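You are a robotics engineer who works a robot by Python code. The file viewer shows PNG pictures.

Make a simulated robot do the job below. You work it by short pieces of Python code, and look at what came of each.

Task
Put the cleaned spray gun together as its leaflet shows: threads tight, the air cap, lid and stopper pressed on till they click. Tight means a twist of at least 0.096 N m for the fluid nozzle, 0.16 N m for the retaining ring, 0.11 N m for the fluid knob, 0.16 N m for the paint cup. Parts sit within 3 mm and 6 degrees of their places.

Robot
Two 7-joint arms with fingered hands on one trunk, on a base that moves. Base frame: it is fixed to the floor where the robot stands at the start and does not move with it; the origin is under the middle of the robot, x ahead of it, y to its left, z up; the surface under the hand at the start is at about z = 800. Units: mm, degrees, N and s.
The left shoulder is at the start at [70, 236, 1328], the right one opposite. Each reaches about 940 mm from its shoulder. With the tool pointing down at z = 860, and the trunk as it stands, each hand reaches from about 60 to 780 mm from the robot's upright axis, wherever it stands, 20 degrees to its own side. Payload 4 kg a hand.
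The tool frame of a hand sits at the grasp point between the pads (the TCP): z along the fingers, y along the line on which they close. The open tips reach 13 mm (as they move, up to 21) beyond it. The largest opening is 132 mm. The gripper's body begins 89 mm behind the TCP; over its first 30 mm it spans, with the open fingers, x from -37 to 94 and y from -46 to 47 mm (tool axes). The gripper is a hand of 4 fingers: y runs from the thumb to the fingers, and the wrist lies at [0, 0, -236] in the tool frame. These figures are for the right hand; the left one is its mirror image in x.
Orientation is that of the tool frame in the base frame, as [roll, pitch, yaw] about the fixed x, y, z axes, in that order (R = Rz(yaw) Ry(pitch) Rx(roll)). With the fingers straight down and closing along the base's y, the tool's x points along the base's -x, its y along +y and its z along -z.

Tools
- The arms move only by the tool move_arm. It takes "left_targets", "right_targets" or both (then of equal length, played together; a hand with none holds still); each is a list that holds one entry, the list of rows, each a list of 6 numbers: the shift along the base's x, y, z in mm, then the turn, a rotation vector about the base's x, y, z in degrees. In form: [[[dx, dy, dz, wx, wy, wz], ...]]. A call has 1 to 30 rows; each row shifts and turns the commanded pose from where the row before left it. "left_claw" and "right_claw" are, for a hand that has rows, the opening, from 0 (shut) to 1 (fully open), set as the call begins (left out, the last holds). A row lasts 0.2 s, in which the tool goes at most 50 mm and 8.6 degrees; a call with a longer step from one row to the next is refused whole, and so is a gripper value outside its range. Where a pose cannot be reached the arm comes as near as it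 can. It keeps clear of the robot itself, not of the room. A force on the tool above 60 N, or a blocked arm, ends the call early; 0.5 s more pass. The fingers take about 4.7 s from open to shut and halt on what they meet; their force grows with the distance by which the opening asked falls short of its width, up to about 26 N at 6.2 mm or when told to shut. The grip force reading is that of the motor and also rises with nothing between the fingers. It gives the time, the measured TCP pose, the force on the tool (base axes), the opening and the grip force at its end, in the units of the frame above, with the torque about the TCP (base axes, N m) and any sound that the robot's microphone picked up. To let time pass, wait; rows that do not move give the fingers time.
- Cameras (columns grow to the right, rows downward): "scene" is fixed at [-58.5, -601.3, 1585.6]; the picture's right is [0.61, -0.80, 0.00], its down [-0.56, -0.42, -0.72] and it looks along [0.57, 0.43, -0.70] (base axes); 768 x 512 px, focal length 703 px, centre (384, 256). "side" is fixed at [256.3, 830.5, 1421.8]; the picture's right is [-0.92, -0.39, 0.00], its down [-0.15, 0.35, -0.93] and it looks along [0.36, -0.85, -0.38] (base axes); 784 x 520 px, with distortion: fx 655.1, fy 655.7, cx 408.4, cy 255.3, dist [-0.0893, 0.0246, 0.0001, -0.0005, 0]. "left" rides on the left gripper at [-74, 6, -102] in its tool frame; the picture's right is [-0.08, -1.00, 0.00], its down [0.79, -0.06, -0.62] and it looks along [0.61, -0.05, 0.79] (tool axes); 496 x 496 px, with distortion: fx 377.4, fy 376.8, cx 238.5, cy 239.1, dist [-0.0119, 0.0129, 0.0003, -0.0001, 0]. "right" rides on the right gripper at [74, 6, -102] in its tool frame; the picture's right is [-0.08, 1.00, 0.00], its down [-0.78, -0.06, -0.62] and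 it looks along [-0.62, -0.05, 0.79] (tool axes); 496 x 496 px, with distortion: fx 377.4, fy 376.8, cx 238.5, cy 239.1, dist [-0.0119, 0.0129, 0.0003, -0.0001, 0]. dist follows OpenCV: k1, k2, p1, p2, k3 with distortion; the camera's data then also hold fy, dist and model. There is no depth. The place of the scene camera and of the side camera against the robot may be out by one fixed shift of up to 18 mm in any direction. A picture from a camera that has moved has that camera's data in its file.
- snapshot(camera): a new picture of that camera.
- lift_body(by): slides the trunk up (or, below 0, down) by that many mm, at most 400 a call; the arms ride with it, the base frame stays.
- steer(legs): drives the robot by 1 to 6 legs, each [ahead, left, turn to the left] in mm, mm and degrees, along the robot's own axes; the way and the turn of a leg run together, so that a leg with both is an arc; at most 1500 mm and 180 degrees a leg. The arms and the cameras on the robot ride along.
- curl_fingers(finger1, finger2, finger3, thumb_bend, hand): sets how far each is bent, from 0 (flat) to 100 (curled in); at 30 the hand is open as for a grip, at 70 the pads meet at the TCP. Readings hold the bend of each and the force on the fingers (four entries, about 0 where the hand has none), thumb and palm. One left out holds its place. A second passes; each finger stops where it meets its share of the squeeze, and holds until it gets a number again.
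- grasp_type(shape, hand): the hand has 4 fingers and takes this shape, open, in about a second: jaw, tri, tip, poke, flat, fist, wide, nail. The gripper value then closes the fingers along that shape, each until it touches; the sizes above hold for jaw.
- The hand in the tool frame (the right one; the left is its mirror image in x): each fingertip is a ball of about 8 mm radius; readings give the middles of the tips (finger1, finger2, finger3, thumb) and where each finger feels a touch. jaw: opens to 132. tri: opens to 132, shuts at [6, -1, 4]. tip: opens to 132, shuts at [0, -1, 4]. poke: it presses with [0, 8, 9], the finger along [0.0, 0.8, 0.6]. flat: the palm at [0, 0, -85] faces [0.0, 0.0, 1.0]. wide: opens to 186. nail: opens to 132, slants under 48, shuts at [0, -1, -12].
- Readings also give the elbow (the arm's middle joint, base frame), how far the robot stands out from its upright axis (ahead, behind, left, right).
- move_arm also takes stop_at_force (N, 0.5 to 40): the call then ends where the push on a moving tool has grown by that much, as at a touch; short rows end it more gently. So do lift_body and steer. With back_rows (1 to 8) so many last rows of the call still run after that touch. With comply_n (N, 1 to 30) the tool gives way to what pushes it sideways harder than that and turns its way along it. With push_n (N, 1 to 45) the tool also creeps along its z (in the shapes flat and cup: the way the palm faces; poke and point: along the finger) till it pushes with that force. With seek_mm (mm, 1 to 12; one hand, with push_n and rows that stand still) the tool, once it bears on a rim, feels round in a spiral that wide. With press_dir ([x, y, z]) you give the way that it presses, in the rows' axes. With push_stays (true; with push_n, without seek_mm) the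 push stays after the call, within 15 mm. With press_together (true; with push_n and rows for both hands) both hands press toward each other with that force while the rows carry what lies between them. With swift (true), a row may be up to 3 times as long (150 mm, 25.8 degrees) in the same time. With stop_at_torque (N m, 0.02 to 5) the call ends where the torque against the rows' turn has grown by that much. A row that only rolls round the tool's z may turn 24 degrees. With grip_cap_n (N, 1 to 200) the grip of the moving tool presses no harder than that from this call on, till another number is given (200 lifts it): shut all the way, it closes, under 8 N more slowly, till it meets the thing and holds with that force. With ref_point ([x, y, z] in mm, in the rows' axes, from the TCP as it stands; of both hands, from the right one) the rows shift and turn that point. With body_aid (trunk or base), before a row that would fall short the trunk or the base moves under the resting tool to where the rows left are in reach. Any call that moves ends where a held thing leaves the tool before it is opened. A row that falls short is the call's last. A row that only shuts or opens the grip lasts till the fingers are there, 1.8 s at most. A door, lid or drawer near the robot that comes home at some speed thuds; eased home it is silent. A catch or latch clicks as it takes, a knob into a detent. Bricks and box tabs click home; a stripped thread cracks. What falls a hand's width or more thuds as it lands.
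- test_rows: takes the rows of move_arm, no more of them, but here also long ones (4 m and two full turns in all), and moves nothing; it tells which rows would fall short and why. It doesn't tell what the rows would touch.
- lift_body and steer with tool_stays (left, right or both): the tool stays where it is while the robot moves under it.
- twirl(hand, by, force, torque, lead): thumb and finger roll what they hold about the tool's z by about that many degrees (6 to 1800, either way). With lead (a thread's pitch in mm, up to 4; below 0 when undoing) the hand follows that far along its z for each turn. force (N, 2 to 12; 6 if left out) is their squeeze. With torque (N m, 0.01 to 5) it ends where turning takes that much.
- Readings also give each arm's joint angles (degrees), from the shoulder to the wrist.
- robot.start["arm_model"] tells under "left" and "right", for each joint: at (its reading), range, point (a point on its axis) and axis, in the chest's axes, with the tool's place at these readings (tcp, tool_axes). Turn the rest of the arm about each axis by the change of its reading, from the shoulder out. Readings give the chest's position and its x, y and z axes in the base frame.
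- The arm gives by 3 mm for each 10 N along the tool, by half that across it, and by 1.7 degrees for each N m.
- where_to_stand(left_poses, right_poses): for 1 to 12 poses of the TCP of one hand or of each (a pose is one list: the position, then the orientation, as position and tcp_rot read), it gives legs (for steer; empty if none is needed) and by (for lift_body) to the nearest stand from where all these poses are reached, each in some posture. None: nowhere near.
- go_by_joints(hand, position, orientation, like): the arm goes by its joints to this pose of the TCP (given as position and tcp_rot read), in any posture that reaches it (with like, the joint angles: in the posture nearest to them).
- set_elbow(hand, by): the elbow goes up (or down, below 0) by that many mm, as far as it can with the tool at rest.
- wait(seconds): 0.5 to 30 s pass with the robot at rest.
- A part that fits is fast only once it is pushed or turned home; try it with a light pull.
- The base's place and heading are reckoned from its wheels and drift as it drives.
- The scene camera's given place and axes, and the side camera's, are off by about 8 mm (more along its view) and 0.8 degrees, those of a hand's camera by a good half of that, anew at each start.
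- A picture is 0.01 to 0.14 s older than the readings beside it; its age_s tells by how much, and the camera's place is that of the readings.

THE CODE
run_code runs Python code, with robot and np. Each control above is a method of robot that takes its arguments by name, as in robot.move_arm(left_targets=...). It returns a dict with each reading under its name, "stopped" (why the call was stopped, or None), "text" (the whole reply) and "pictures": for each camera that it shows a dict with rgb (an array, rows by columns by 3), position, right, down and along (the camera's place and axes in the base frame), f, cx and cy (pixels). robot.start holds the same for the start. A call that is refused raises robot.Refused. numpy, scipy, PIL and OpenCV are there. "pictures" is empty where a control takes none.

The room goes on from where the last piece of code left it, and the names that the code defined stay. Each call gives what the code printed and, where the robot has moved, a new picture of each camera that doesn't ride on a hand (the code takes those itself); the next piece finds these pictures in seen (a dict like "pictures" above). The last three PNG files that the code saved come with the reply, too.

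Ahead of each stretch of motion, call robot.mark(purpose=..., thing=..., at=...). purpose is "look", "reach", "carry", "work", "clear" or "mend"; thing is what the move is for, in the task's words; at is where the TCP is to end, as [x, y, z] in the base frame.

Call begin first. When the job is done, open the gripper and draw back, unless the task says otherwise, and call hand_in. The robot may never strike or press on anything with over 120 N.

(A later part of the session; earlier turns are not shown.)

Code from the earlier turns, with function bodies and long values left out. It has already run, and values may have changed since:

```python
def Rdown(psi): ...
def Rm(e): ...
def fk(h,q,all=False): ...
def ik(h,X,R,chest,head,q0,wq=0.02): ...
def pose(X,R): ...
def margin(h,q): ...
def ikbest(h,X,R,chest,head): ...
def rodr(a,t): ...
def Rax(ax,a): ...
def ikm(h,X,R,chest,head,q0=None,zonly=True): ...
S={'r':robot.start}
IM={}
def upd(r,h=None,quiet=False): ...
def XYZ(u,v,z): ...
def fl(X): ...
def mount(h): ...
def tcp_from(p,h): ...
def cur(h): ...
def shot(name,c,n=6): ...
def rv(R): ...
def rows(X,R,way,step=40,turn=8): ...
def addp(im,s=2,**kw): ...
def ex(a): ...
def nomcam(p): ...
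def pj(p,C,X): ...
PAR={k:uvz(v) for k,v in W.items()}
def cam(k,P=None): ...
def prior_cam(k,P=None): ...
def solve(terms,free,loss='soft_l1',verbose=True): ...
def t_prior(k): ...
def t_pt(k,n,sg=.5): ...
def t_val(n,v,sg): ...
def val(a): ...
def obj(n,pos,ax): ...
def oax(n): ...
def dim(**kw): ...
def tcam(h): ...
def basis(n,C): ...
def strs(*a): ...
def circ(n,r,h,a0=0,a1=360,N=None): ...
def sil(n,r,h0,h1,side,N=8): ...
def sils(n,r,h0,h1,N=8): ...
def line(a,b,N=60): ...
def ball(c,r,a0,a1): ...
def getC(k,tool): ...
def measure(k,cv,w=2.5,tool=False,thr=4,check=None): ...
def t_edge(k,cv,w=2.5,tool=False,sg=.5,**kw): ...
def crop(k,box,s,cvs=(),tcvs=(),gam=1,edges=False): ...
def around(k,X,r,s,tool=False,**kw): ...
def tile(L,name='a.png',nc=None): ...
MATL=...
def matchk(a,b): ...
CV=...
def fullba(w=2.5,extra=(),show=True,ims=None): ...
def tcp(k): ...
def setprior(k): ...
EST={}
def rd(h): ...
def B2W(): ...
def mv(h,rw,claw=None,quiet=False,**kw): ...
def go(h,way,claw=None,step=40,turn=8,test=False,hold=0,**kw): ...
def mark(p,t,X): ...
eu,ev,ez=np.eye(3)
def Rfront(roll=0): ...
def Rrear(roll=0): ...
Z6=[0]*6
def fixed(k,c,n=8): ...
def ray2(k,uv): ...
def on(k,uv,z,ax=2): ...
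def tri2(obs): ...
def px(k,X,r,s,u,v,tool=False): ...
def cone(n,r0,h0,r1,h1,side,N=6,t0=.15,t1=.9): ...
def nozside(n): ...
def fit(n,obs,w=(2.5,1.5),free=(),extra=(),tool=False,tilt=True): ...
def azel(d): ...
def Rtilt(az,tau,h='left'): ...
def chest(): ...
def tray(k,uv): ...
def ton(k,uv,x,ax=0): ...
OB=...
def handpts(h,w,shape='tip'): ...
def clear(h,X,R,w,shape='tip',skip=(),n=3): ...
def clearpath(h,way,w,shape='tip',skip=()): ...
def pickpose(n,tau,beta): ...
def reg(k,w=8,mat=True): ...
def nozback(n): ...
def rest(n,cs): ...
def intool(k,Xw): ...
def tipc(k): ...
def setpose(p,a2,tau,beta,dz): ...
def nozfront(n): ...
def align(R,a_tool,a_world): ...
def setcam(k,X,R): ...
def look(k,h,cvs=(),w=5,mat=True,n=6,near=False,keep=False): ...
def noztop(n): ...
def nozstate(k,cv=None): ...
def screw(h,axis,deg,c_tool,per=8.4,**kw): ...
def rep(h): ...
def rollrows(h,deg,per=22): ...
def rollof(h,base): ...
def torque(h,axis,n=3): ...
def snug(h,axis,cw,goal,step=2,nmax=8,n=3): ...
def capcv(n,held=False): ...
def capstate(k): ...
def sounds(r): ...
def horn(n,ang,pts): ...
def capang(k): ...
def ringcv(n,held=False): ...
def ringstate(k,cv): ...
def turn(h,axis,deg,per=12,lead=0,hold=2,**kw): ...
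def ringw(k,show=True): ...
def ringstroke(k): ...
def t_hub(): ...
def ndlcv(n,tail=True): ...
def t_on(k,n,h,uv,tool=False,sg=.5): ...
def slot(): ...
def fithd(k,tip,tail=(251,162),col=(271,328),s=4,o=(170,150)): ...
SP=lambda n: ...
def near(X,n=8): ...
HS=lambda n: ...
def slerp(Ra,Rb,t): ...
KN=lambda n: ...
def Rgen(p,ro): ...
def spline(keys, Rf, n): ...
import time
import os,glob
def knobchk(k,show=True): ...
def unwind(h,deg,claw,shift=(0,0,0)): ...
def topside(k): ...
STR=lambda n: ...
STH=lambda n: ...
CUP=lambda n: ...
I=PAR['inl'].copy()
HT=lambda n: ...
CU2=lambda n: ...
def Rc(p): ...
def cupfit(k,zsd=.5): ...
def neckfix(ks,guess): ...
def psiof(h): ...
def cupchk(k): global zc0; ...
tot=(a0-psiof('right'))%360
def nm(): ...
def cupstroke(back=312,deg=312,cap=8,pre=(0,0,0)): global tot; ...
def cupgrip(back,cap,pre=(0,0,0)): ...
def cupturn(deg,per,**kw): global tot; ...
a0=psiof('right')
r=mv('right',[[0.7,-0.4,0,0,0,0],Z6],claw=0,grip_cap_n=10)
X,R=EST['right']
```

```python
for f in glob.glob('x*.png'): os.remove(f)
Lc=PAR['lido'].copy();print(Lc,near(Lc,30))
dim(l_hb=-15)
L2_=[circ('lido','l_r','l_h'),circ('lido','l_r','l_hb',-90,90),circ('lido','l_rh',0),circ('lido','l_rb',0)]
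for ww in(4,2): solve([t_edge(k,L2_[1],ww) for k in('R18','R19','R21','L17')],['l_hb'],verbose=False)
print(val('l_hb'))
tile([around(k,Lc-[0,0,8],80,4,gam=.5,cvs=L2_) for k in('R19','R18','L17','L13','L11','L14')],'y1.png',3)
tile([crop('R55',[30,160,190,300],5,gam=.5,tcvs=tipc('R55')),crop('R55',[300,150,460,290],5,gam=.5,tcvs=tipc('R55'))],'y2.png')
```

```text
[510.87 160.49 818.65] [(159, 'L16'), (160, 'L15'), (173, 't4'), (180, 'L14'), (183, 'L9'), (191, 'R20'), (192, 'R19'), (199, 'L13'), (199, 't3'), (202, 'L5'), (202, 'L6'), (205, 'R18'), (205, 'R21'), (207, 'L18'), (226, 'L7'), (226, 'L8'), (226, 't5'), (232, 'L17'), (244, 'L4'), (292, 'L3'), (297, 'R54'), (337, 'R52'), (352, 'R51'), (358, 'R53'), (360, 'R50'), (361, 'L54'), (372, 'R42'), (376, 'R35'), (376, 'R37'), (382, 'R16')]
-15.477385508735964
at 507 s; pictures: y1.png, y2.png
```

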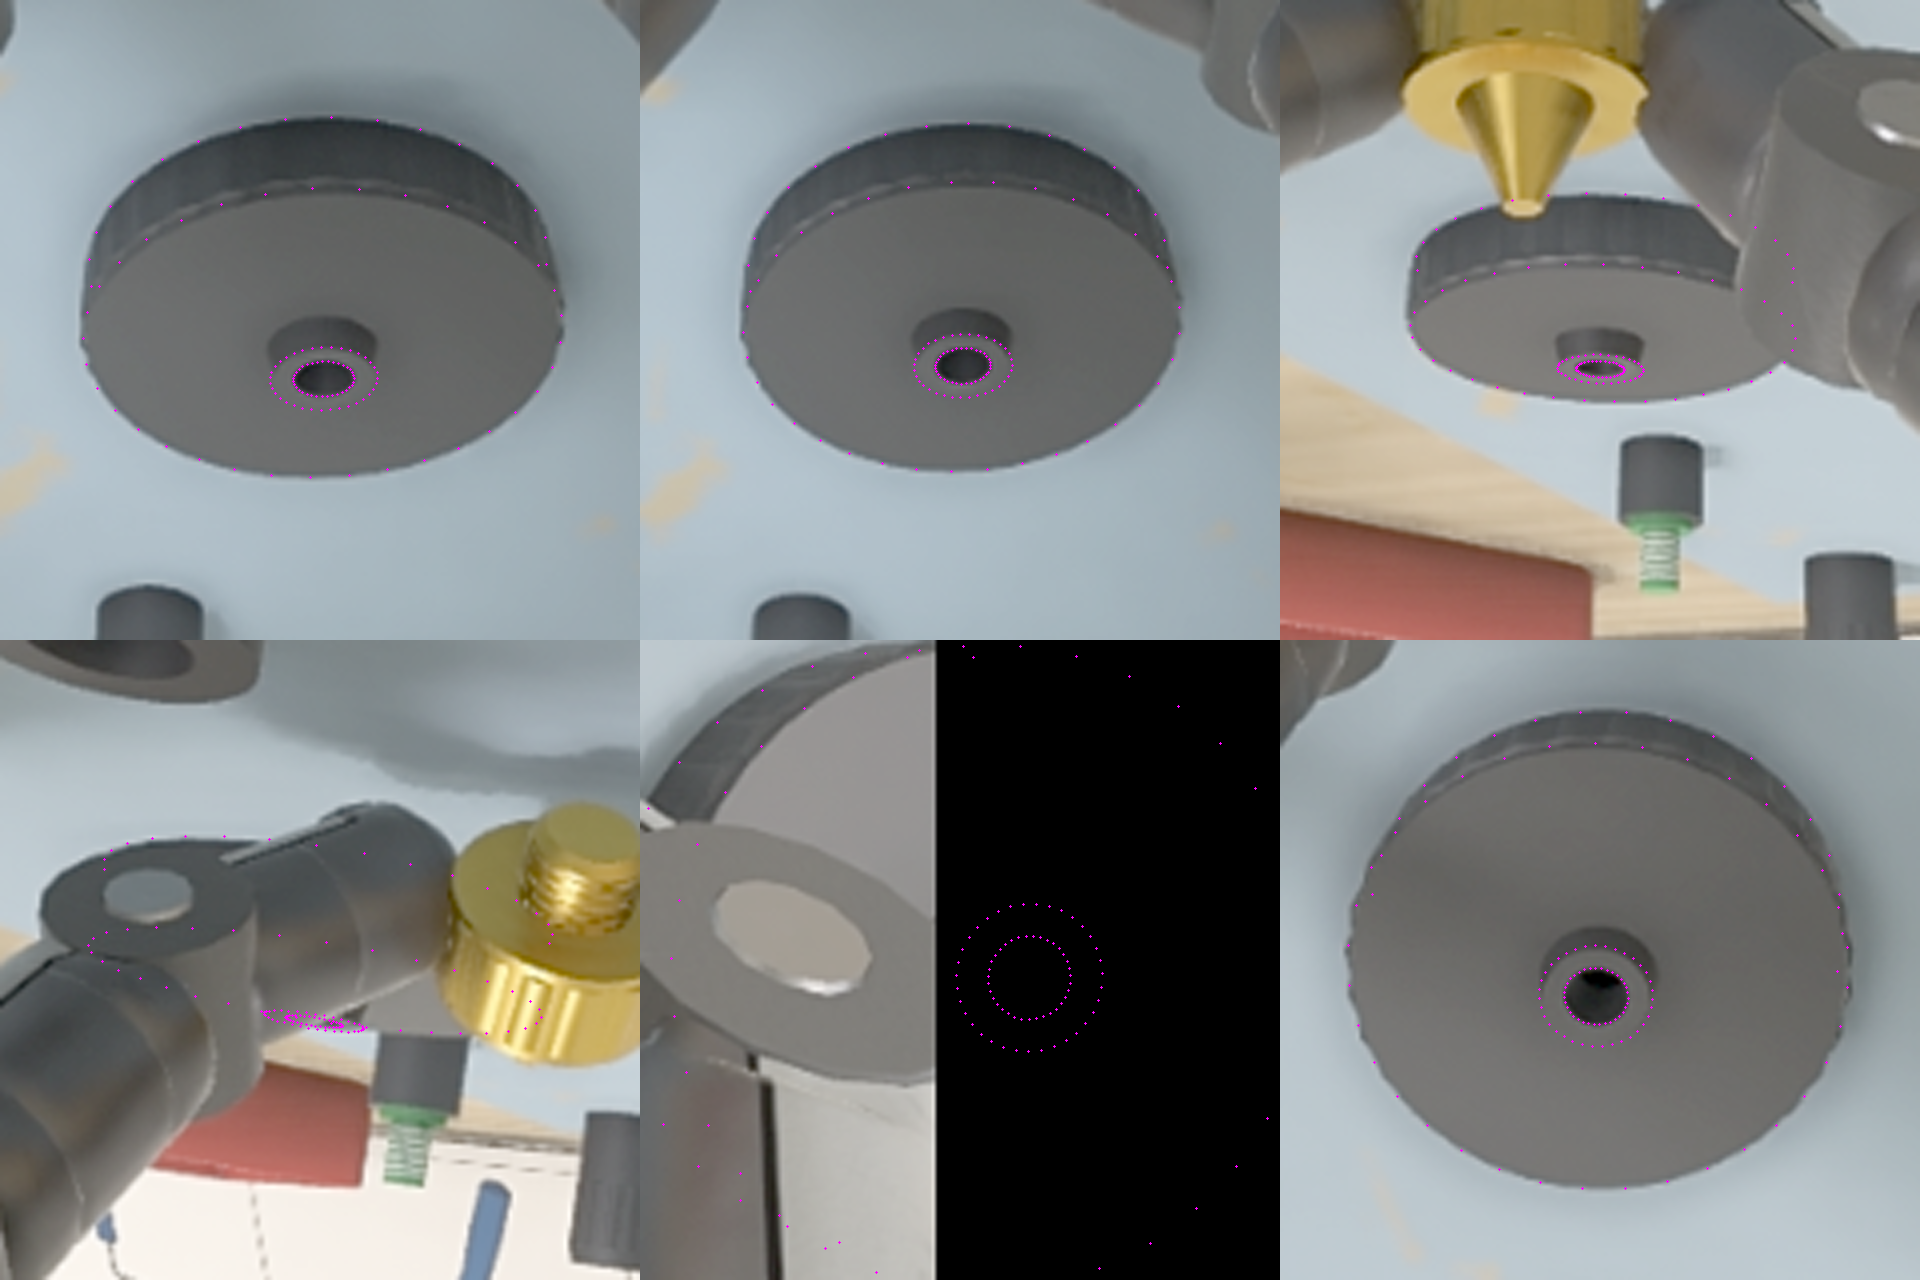

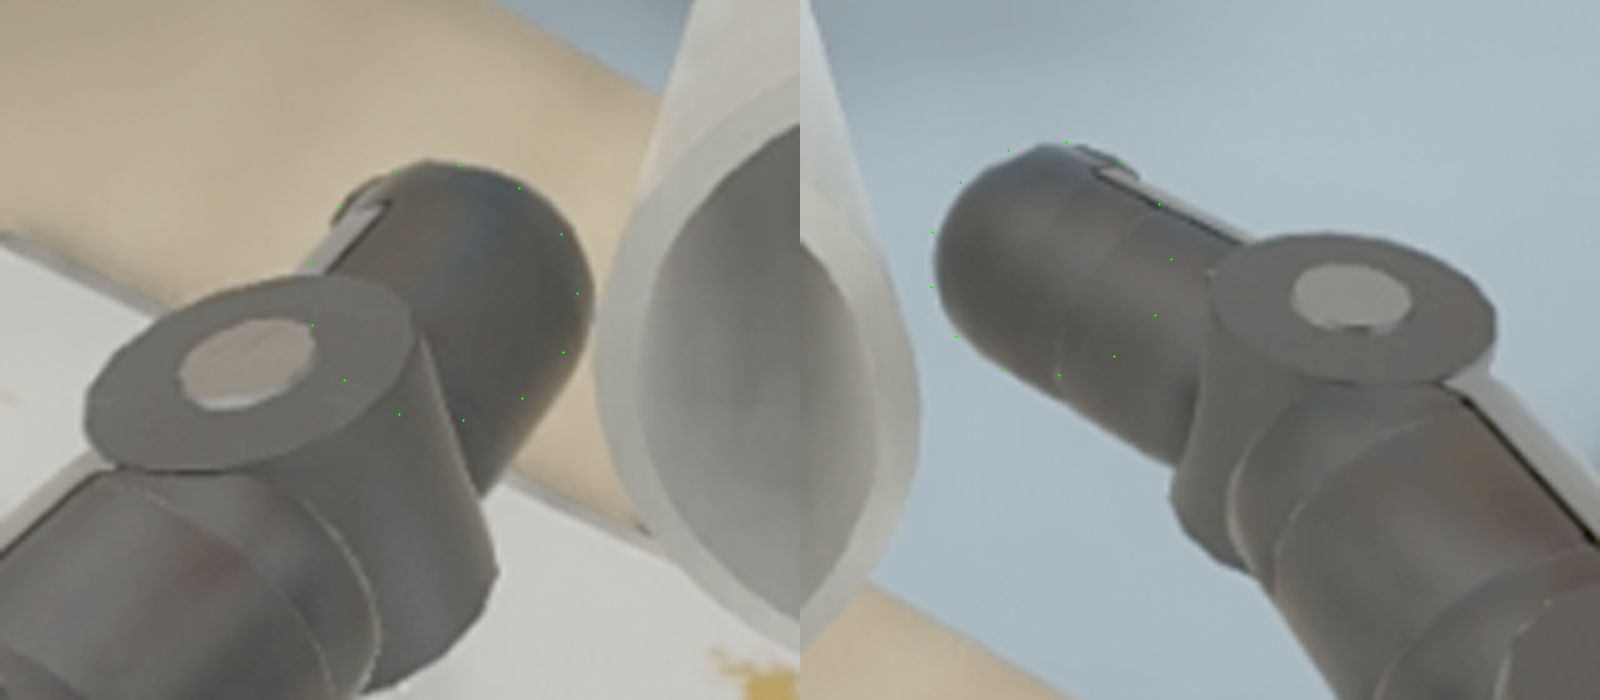

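```python
OB.pop('str2');OB['cupg']=[(506,16.5,27,1015,1072),(506,16.5,13,985,1015)]
X,R=EST['right'];ps=psiof('right')%360;print(ps)
keys=[(0,X,(ps,)),(3,X+[0,0,38],(ps,)),(5,[506,40,1106],(ps-12,)),(10,[508,150,1060],(62,)),(15,[511,180,950],(18,)),(18,[511,165,870],(2,)),(20,Lc+[0,0.8,23],(0,))]
way=spline(keys,Rdown,21)
c=clearpath('right',way,72);c2=sorted(clear('right',w[0],w[1],72)[0] for w in way[3:]);print(c,c2[:5],len(rows(X,R,way,50,8.6)))
if c[0][0]>5 and c2[0][0]>10:
    mark('clear','paint cup',way[2][0])
    mv('right',[Z6],claw=72/132)
    r=go('right',way[:3],turn=8.55)
    k=look(nm(),'right',[]);obj('cg',I+[-.4,.1,76],[0,0,1]);fit('cg',[(k,CU2('cg'))],w=(4,3,2,1.5));print(PAR['cg']-I)
    mark('reach','lid',Lc)
    r=go('right',way[3:],turn=8.55,hold=1)
    LD=lambda n:[circ(n,'l_r','l_h',100,260),circ(n,'l_r','l_hb',-70,70),circ(n,'l_rh',0)]
    k=look(nm(),'right',LD('lido'));print(k,intool(k,Lc))
    tile([crop(k,[0,0,496,496],2,cvs=CV[k]+MATL)],'y3.png');time.sleep(.5)
```

```text
121.03668457635462
[(9.3, 'cupg'), (18.4, 'lid'), (25.2, 'table'), (27.4, 'gun')] [(18.4, 'lid'), (20.0, 'cupg'), (24.1, 'cupg'), (27.6, 'gun'), (27.9, 'cupg')] 28
r t 508.3 X [ 506.6   16.9 1056.1] (rd-est [1.2 0.7 0.1] ) zax [ -0.6  -0.5 -57.3] Fm [-0.1 -0.1 -0.3] T [19. 30. 20.] w 71.5 ff [0.0, 0.0, 0.0, 0.0, 0.1, 0.0] q [ 120   34 -119  129  -67   13  -20]
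    {'turn': [190.0, -150.0]}
r t 509.4 X [ 507.5   15.9 1092.7] (rd-est [ 2.1 -0.4 -0.2] ) zax [  0.3   0.4 -57.3] F [-0.2  0.  -0.2] T [-4.  9. 30.] w 71.7 ff [0.0, 0.1, 0.1, 0.0, 0.0, 0.0] q [ 125   36 -116  130  -69   18  -20]
    {'turn': [190.0, -150.0]}
R70 tcp [ 507.41   16.03 1092.87] zax [  0.37   0.49 -57.3 ] res [-0.05  0.05  0.23  0.35 -0.01  0.18]
cg [ 506.02   16.04 1071.44] +- [0.05 0.07 0.12] ax [ 0.09 -0.09 57.3 ] [0.13 0.11] {} rms 0.39 87
[-0.01 -0.44 75.67]
r t 515.2 X [510.3 160.7 840.2] (rd-est [-0.6 -0.6 -1.4] ) zax [ -0.3   0.2 -57.3] F [-0.7  0.  -0.5] T [  3. -31.  10.] w 71.7 ff [0.0, 0.0, 0.0, 0.1, 0.0, 0.0] q [  86    8 -119   96  -61   -7   97]
    {'turn': [80.0, -280.0]}
R71 tcp [510.09 160.46 839.84] zax [ -0.24   0.14 -57.3 ] res [-0.24 -0.51 -0.48  0.27  0.22  0.52]
R71 [-0.87 -0.02 21.18]
at 515 s; pictures: scene, side, y3.png
```

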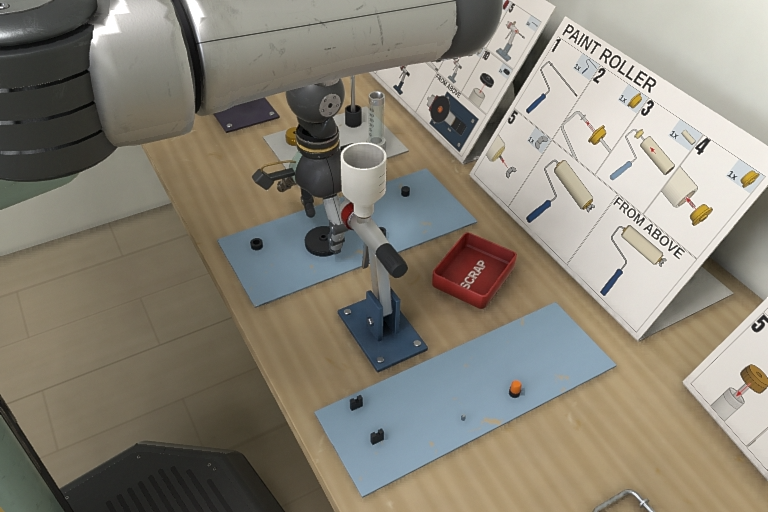

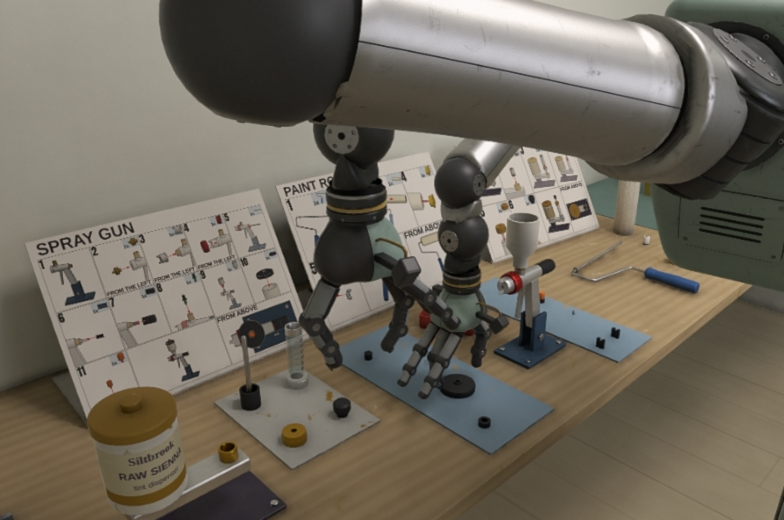

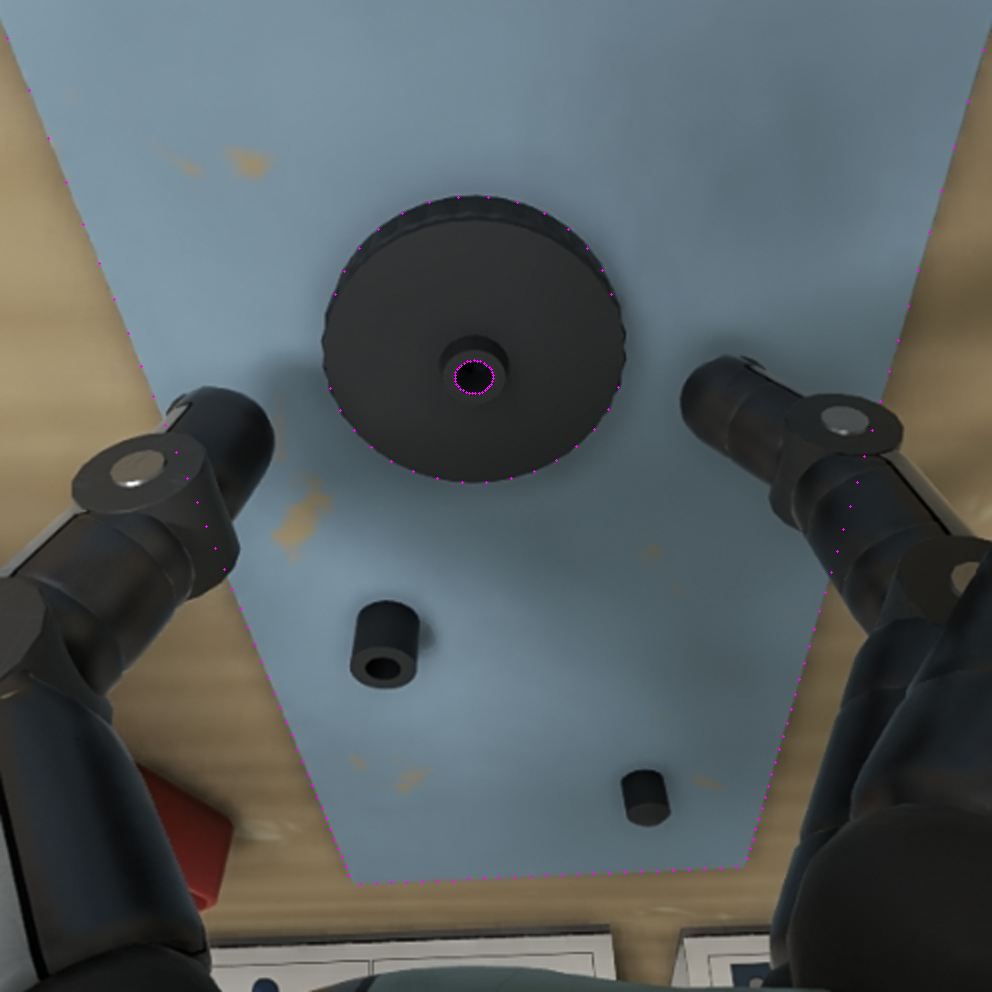

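```python
P=np.array([Lc[0]-.2,Lc[1]+.4,0])
r=go('right',[(P+[0,0,822],Rdown(0),5),(P+[0,0,815],Rdown(0),.9)],claw=66/132,stop_at_force=2.2,hold=2)
k=look(nm(),'right',LD('lido'),near=True);print(k,intool(k,Lc),IM[k]['tips'])
tile([around(k,Lc-[0,0,5],130,4,gam=.6,cvs=CV[k],tcvs=tipc(k))],'y4.png');time.sleep(.5)
```

```text
r t 518.2 X [509.9 161.5 817.5] (rd-est [0. 0. 0.] ) zax [ -0.2   0.1 -57.3] F [ 0.5 -0.2  0.9] T [31.  3.  0.] w 66.5 ff [0.0, 0.2, 0.0, 0.0, 0.0, 0.0] q [  84    7 -120   93  -59   -8   95]
  STOP stopped in row 12 (right hand): the force on the tool changed by as much as was asked; the commanded pose now lies on the row's line, as far along as the tool got {'turn': [90.0, -280.0]}
R72 tcp [510.72 161.57 818.06] zax [ -0.25   0.07 -57.3 ] res [ 1.17  0.07  0.79 -0.05 -0.21  0.37]
R72 [-0.14 -1.08 -0.6 ] [[ 22.8 101.8 -12.4]
 [ -0.8  41.    5.9]
 [-22.5 103.3 -12.1]
 [ -0.2 -42.8   3.1]]
at 518 s; pictures: scene, side, y4.png
```

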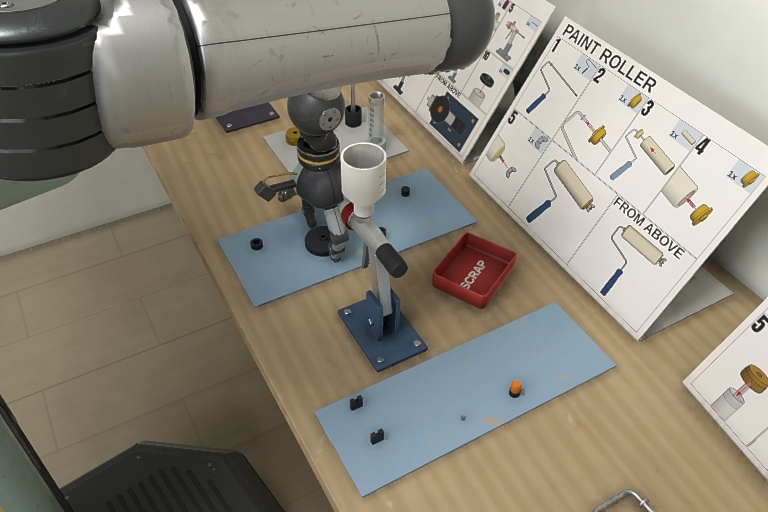

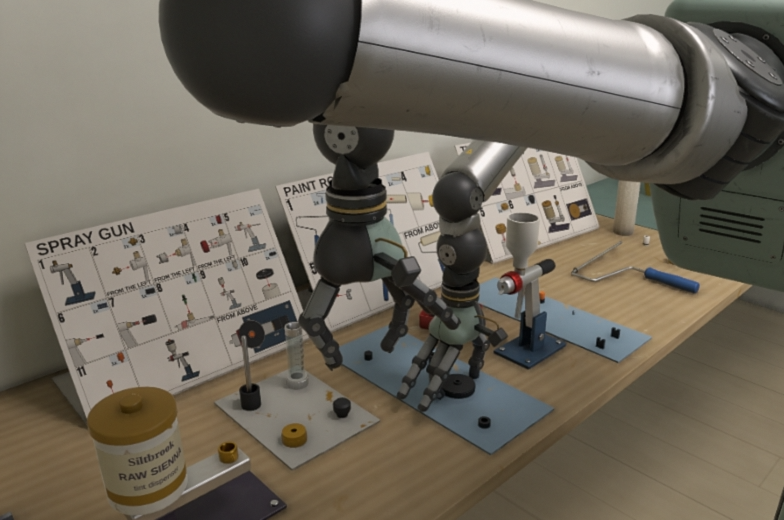

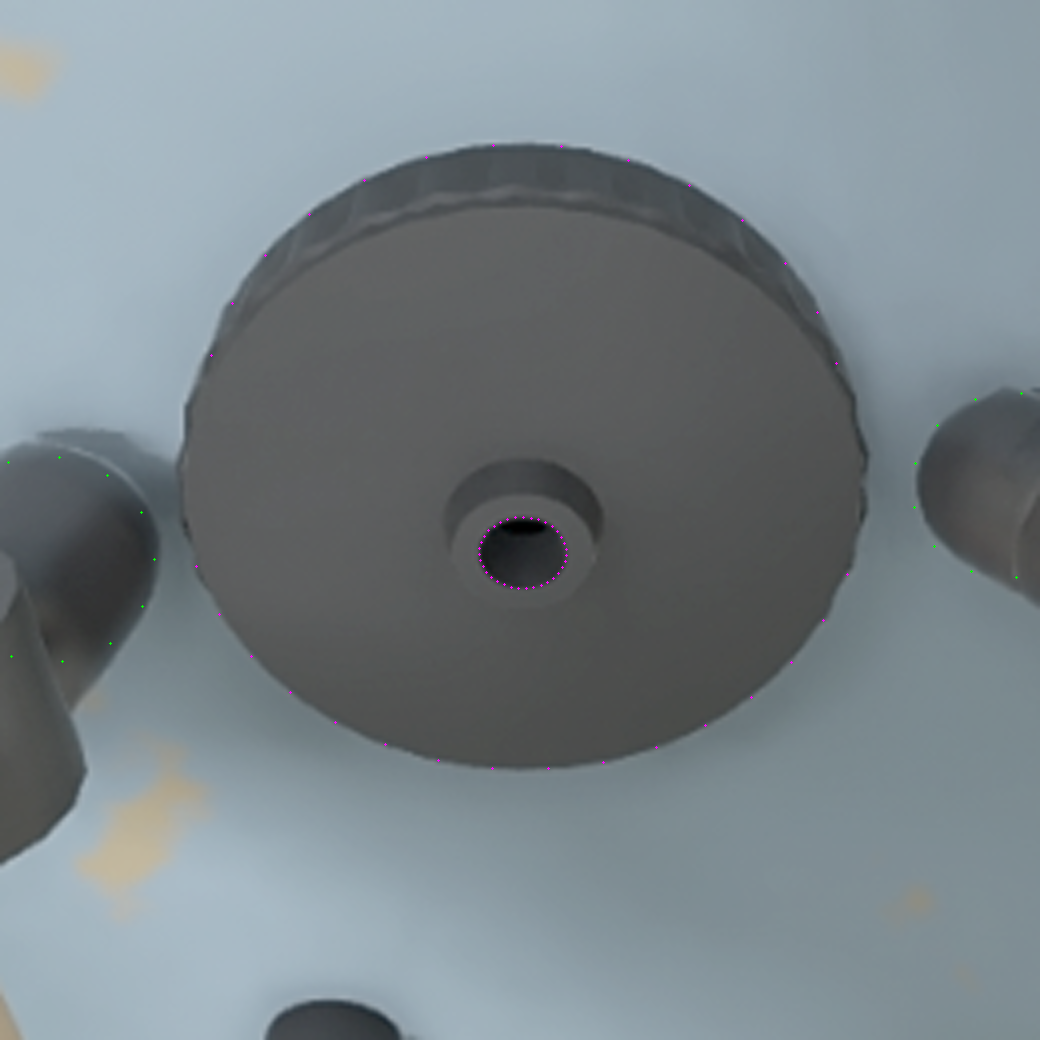

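```python
r=mv('right',[[0,-.3,-1.2,0.5,0,0]]+[Z6]*7,claw=0,grip_cap_n=5)
k=look(nm(),'right',[],near=True)
LD2=lambda n:[circ(n,'l_r','l_h',110,250),circ(n,'l_r','l_hb',-60,60),circ(n,'l_rh',0)]
def lidfit(k,w=(5,3,2,1.5)):
    fit('hl',[(k,LD2('hl'))],w=w,tool=True);f=PAR['hl']+oax('hl')*val('l_hb');print('skirt in tool',f);return f
obj('hl',intool('R72',Lc),[0,0,-1]);f0=lidfit('R72');a0l=oax('hl').copy();print('true',intool('R72',Lc+[0,0,val('l_hb')]),tcp('R72')[1].T@ez*57.3)
lidfit(k);print(IM[k]['tips'])
tile([around(k,Lc-[0,0,5],130,4,gam=.6,tcvs=tipc(k)+LD2('hl'))],'y5.png');time.sleep(.5)
```

```text
r t 520.2 X [509.5 161.  817.9] (rd-est [-1.3 -0.2  1.1] ) zax [ -0.    0.3 -57.3] Fm [-0.1 -0.5  2. ] T [-97. -53.  20.] w 53.5 ff [0.0, 4.0, 0.0, 0.0, 5.0, 0.0] q [  84    8 -120   94  -59   -8   95]
    {'right_touch': [None, [0.6, 27.0, 5.9], None, [0.4, -33.6, 6.8]], 'turn': [90.0, -280.0]}
R73 tcp [509.28 160.64 818.09] zax [  0.01   0.27 -57.3 ] res [-0.11 -0.56  0.32 -0.08  0.48  0.19]
hl [ 0.09 -1.06 -1.  ] +- [0.1  0.04 0.15] ax [ -0.1   -0.07 -57.3 ] [0.21 0.25] {} rms 0.38 67
skirt in tool [ 0.12 -1.04 14.47]
true [-0.2  -1.1  14.88] [  0.25   0.07 -57.3 ]
hl [-0.15 -1.11 -1.11] +- [0.1  0.04 0.15] ax [ -0.22   0.2  -57.3 ] [0.21 0.25] {} rms 0.39 67
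skirt in tool [-0.09 -1.17 14.37]
[[ 23.1  89.4  -2.3]
 [  0.4  32.4   4.7]
 [-23.7  90.4  -1.9]
 [  0.3 -36.7   3.2]]
at 520 s; pictures: scene, side, y5.png
```

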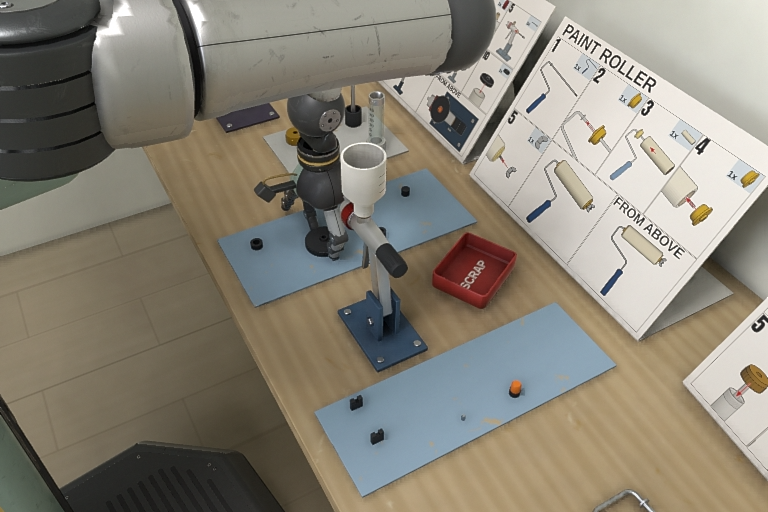

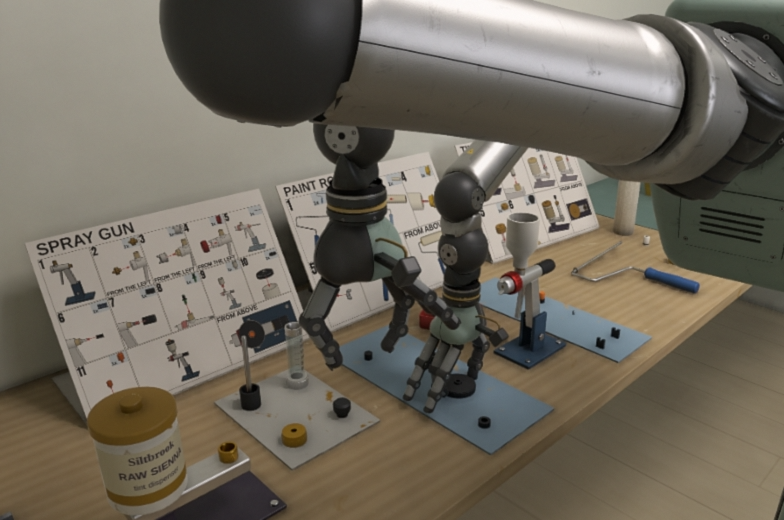

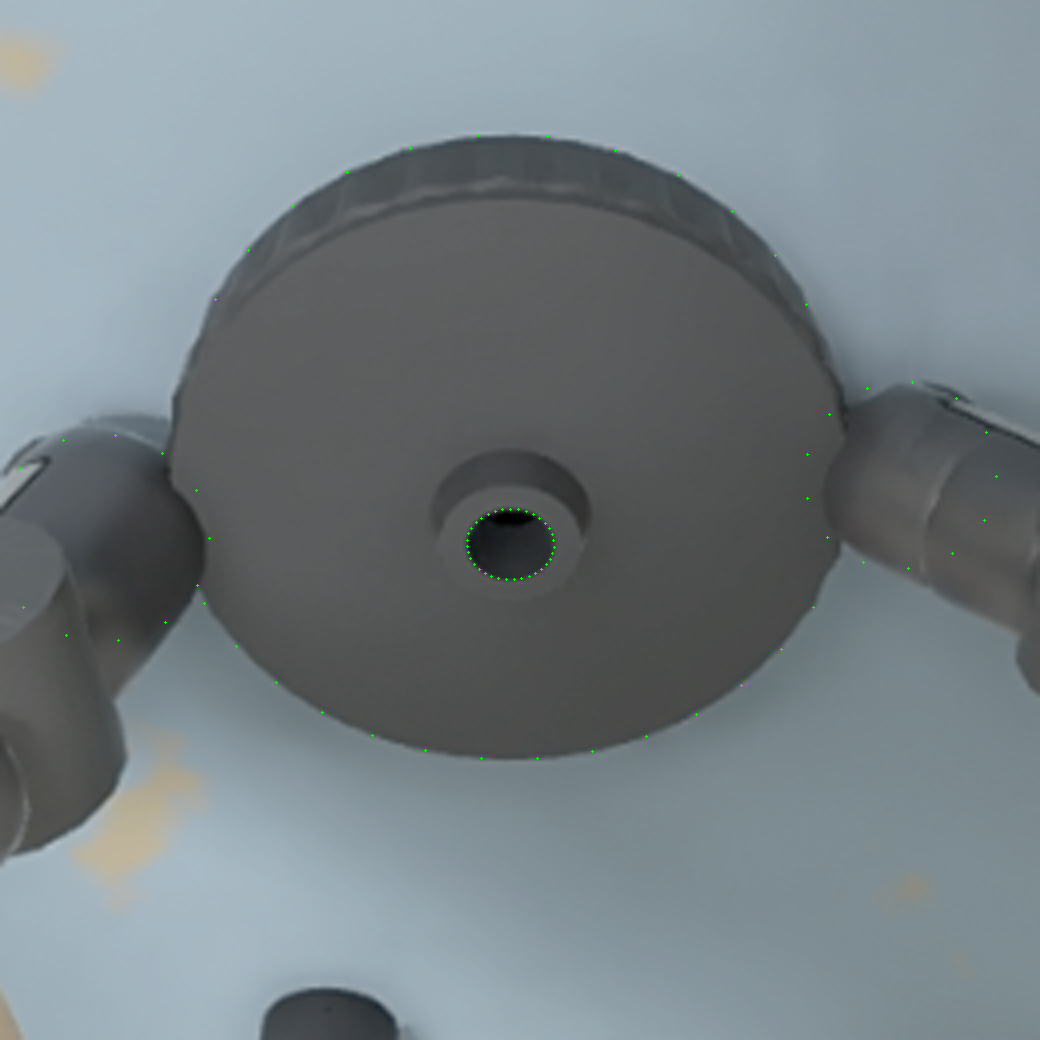

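```python
X,R=EST['right'];Cg=np.array([505.8,16.45,1071.6]);mark('carry','lid',Cg+[0,0,7])
r=go('right',[(X+[0,0,12],R,3)],hold=2)
k=look(nm(),'right',[],near=True);f_l=lidfit(k);print(IM[k]['tips'])
tile([around(k,np.array([0,0,5.]),130,4,tool=True,gam=.6,tcvs=tipc(k)+LD2('hl'))],'y6.png');time.sleep(.5)
```

```text
r t 521.6 X [511.6 160.4 827.9] (rd-est [ 2.3 -0.2 -2.2] ) zax [ -0.    0.5 -57.3] Fm [ 0.1 -0.2 -0.1] T [-4.  9. 10.] w 53.1 ff [0.0, 3.8, 0.0, 0.1, 3.8, 0.0] q [  84    8 -119   95  -60   -8   95]
    {'right_touch': [None, [0.5, 26.8, 6.9], None, [-0.5, -30.1, 5.4]], 'turn': [90.0, -280.0]}
R74 tcp [511.04 160.69 827.88] zax [ -0.05   0.5  -57.3 ] res [-0.58  0.4   0.12  0.02  0.67 -0.06]
hl [-0.18 -1.13 -0.65] +- [0.1  0.04 0.16] ax [ -0.33   0.33 -57.3 ] [0.21 0.25] {} rms 0.43 67
skirt in tool [-0.09 -1.22 14.83]
[[ 23.2  84.9   0. ]
 [  0.4  32.4   4.7]
 [-22.7  82.9   1.5]
 [  0.3 -36.7   3.2]]
at 522 s; pictures: scene, side, y6.png
```

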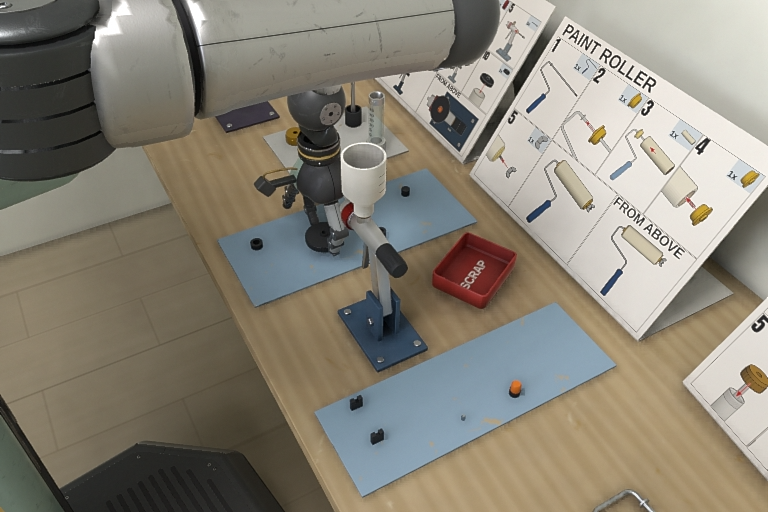

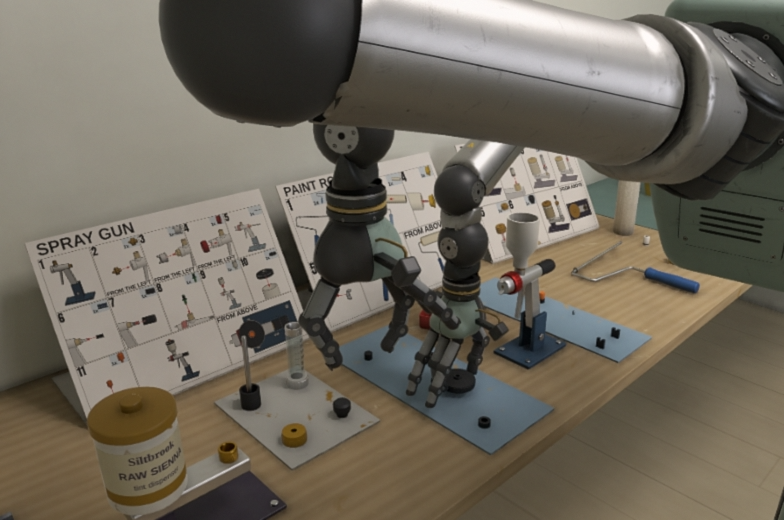

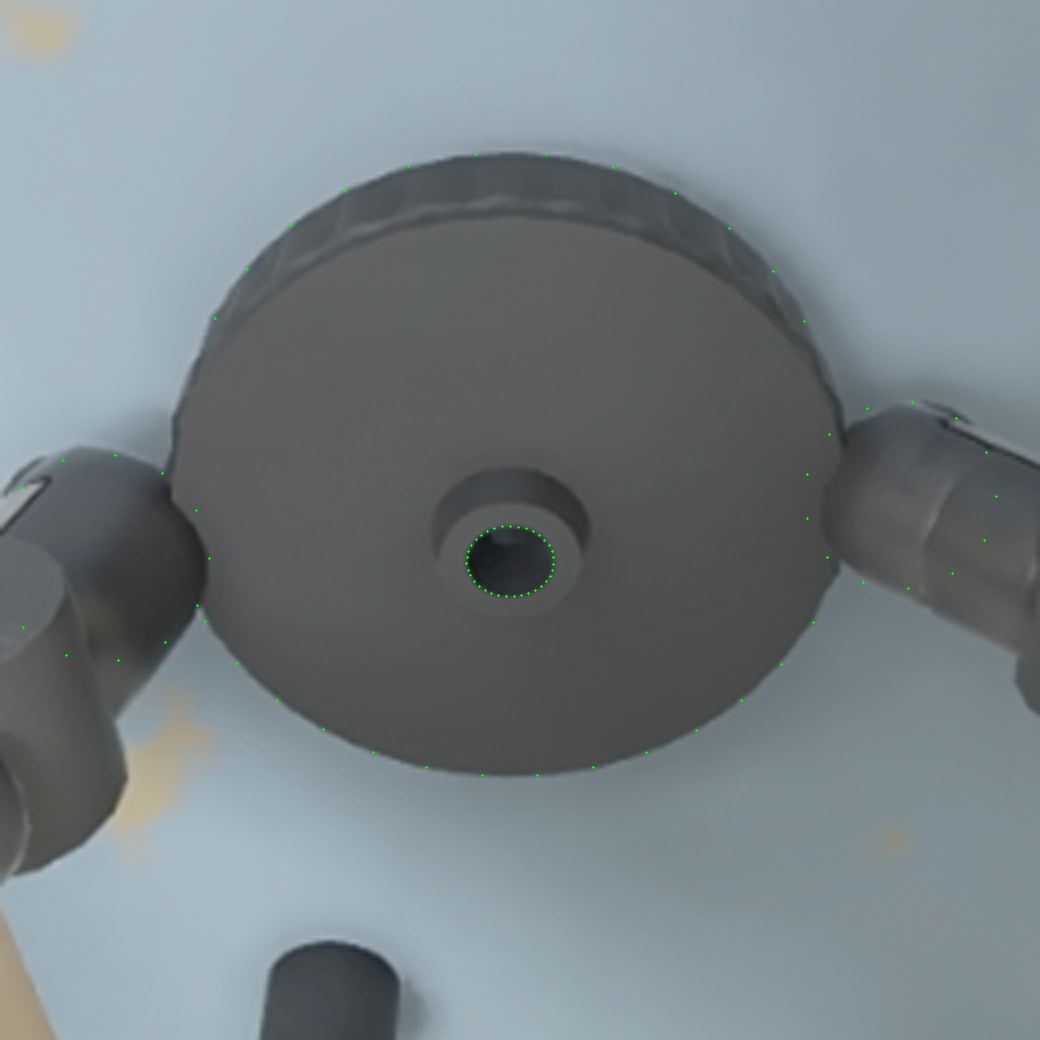

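```python
z0=PAR['hl'][2];S['r']=robot.wait(seconds=1)
k=look(nm(),'right',[],near=True);f_l=lidfit(k)
X,R=EST['right'];a_l=-(oax('hl')+np.array([.25,.1,0])/57.3);a_l/=np.linalg.norm(a_l);Rl=align(Rdown(0),a_l,-ez)
P=Cg+[0,0,9]-Rl@f_l
keys=[(0,X,(0,)),(2,[511,168,860],(.1,)),(6,[510,172,990],(.4,)),(10,[508,135,1100],(.7,)),(13,[507,60,1120],(1,)),(16,[506,20,1110],(1,)),(18,P,(1,))]
way=spline(keys,lambda t:slerp(R,Rl,t),18)
c=clearpath('right',way,54,skip=['lid','table']);print(c,len(rows(X,R,way,50,8.6)))
if abs(PAR['hl'][2]-z0)<.15 and c[0][0]>8:
    r=go('right',way,hold=1)
    CU3=lambda n:[circ(n,'c_r','c_hs',-60,60)]+sils(n,'c_r',-48,-30,6)
    k=look(nm(),'right',CU3('cg'));f_l=lidfit(k)
    X,R=EST['right'];print('skirt',X+R@f_l-PAR['cg'],'axis',R@oax('hl')*57.3)
    fixed('S22','side');fixed('C22','scene')
    tile([crop(k,[0,0,496,496],2,cvs=CV[k]+MATL,tcvs=LD2('hl'))],'y7.png');tile([around('S22',Cg,40,8),around('C22',Cg,40,8)],'y8.png');time.sleep(.5)
```

```text
R75 tcp [511.05 160.39 827.99] zax [ -0.04   0.48 -57.3 ] res [-0.67  0.16  0.4  -0.05  0.51 -0.12]
hl [-0.17 -1.12 -0.65] +- [0.1  0.04 0.16] ax [ -0.3    0.36 -57.3 ] [0.21 0.26] {} rms 0.45 67
skirt in tool [-0.09 -1.22 14.82]
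[(12.1, 'cupg'), (29.5, 'gun'), (40.4, 'stand'), (67.7, 'strainer')] 18
r t 526.6 X [ 505.7   18.3 1097. ] (rd-est [-0.   0.7  1.6] ) zax [  0.    0.5 -57.3] F [-0.4  0.1  0.1] T [-4.  9. 30.] w 53.1 ff [0.0, 3.7, 0.0, 0.1, 3.8, 0.1] q [ 123   37 -114  130  -70   18  101]
    {'right_touch': [None, [0.0, 27.2, 5.6], None, [-0.5, -30.2, 5.1]], 'turn': [70.0, -270.0]}
R76 tcp [ 506.12   17.57 1096.8 ] zax [  0.04   0.53 -57.3 ] res [ 0.69 -0.98 -0.27 -0.27  0.21  0.18]
hl [-0.18 -1.11 -0.61] +- [0.1  0.04 0.16] ax [ -0.32   0.33 -57.3 ] [0.24 0.26] {} rms 0.55 64
skirt in tool [-0.1  -1.2  14.86]
skirt [ 0.2   0.47 10.48] axis [ 0.28 -0.2  57.3 ]
at 527 s; pictures: scene, side, y7.png, y8.png
```

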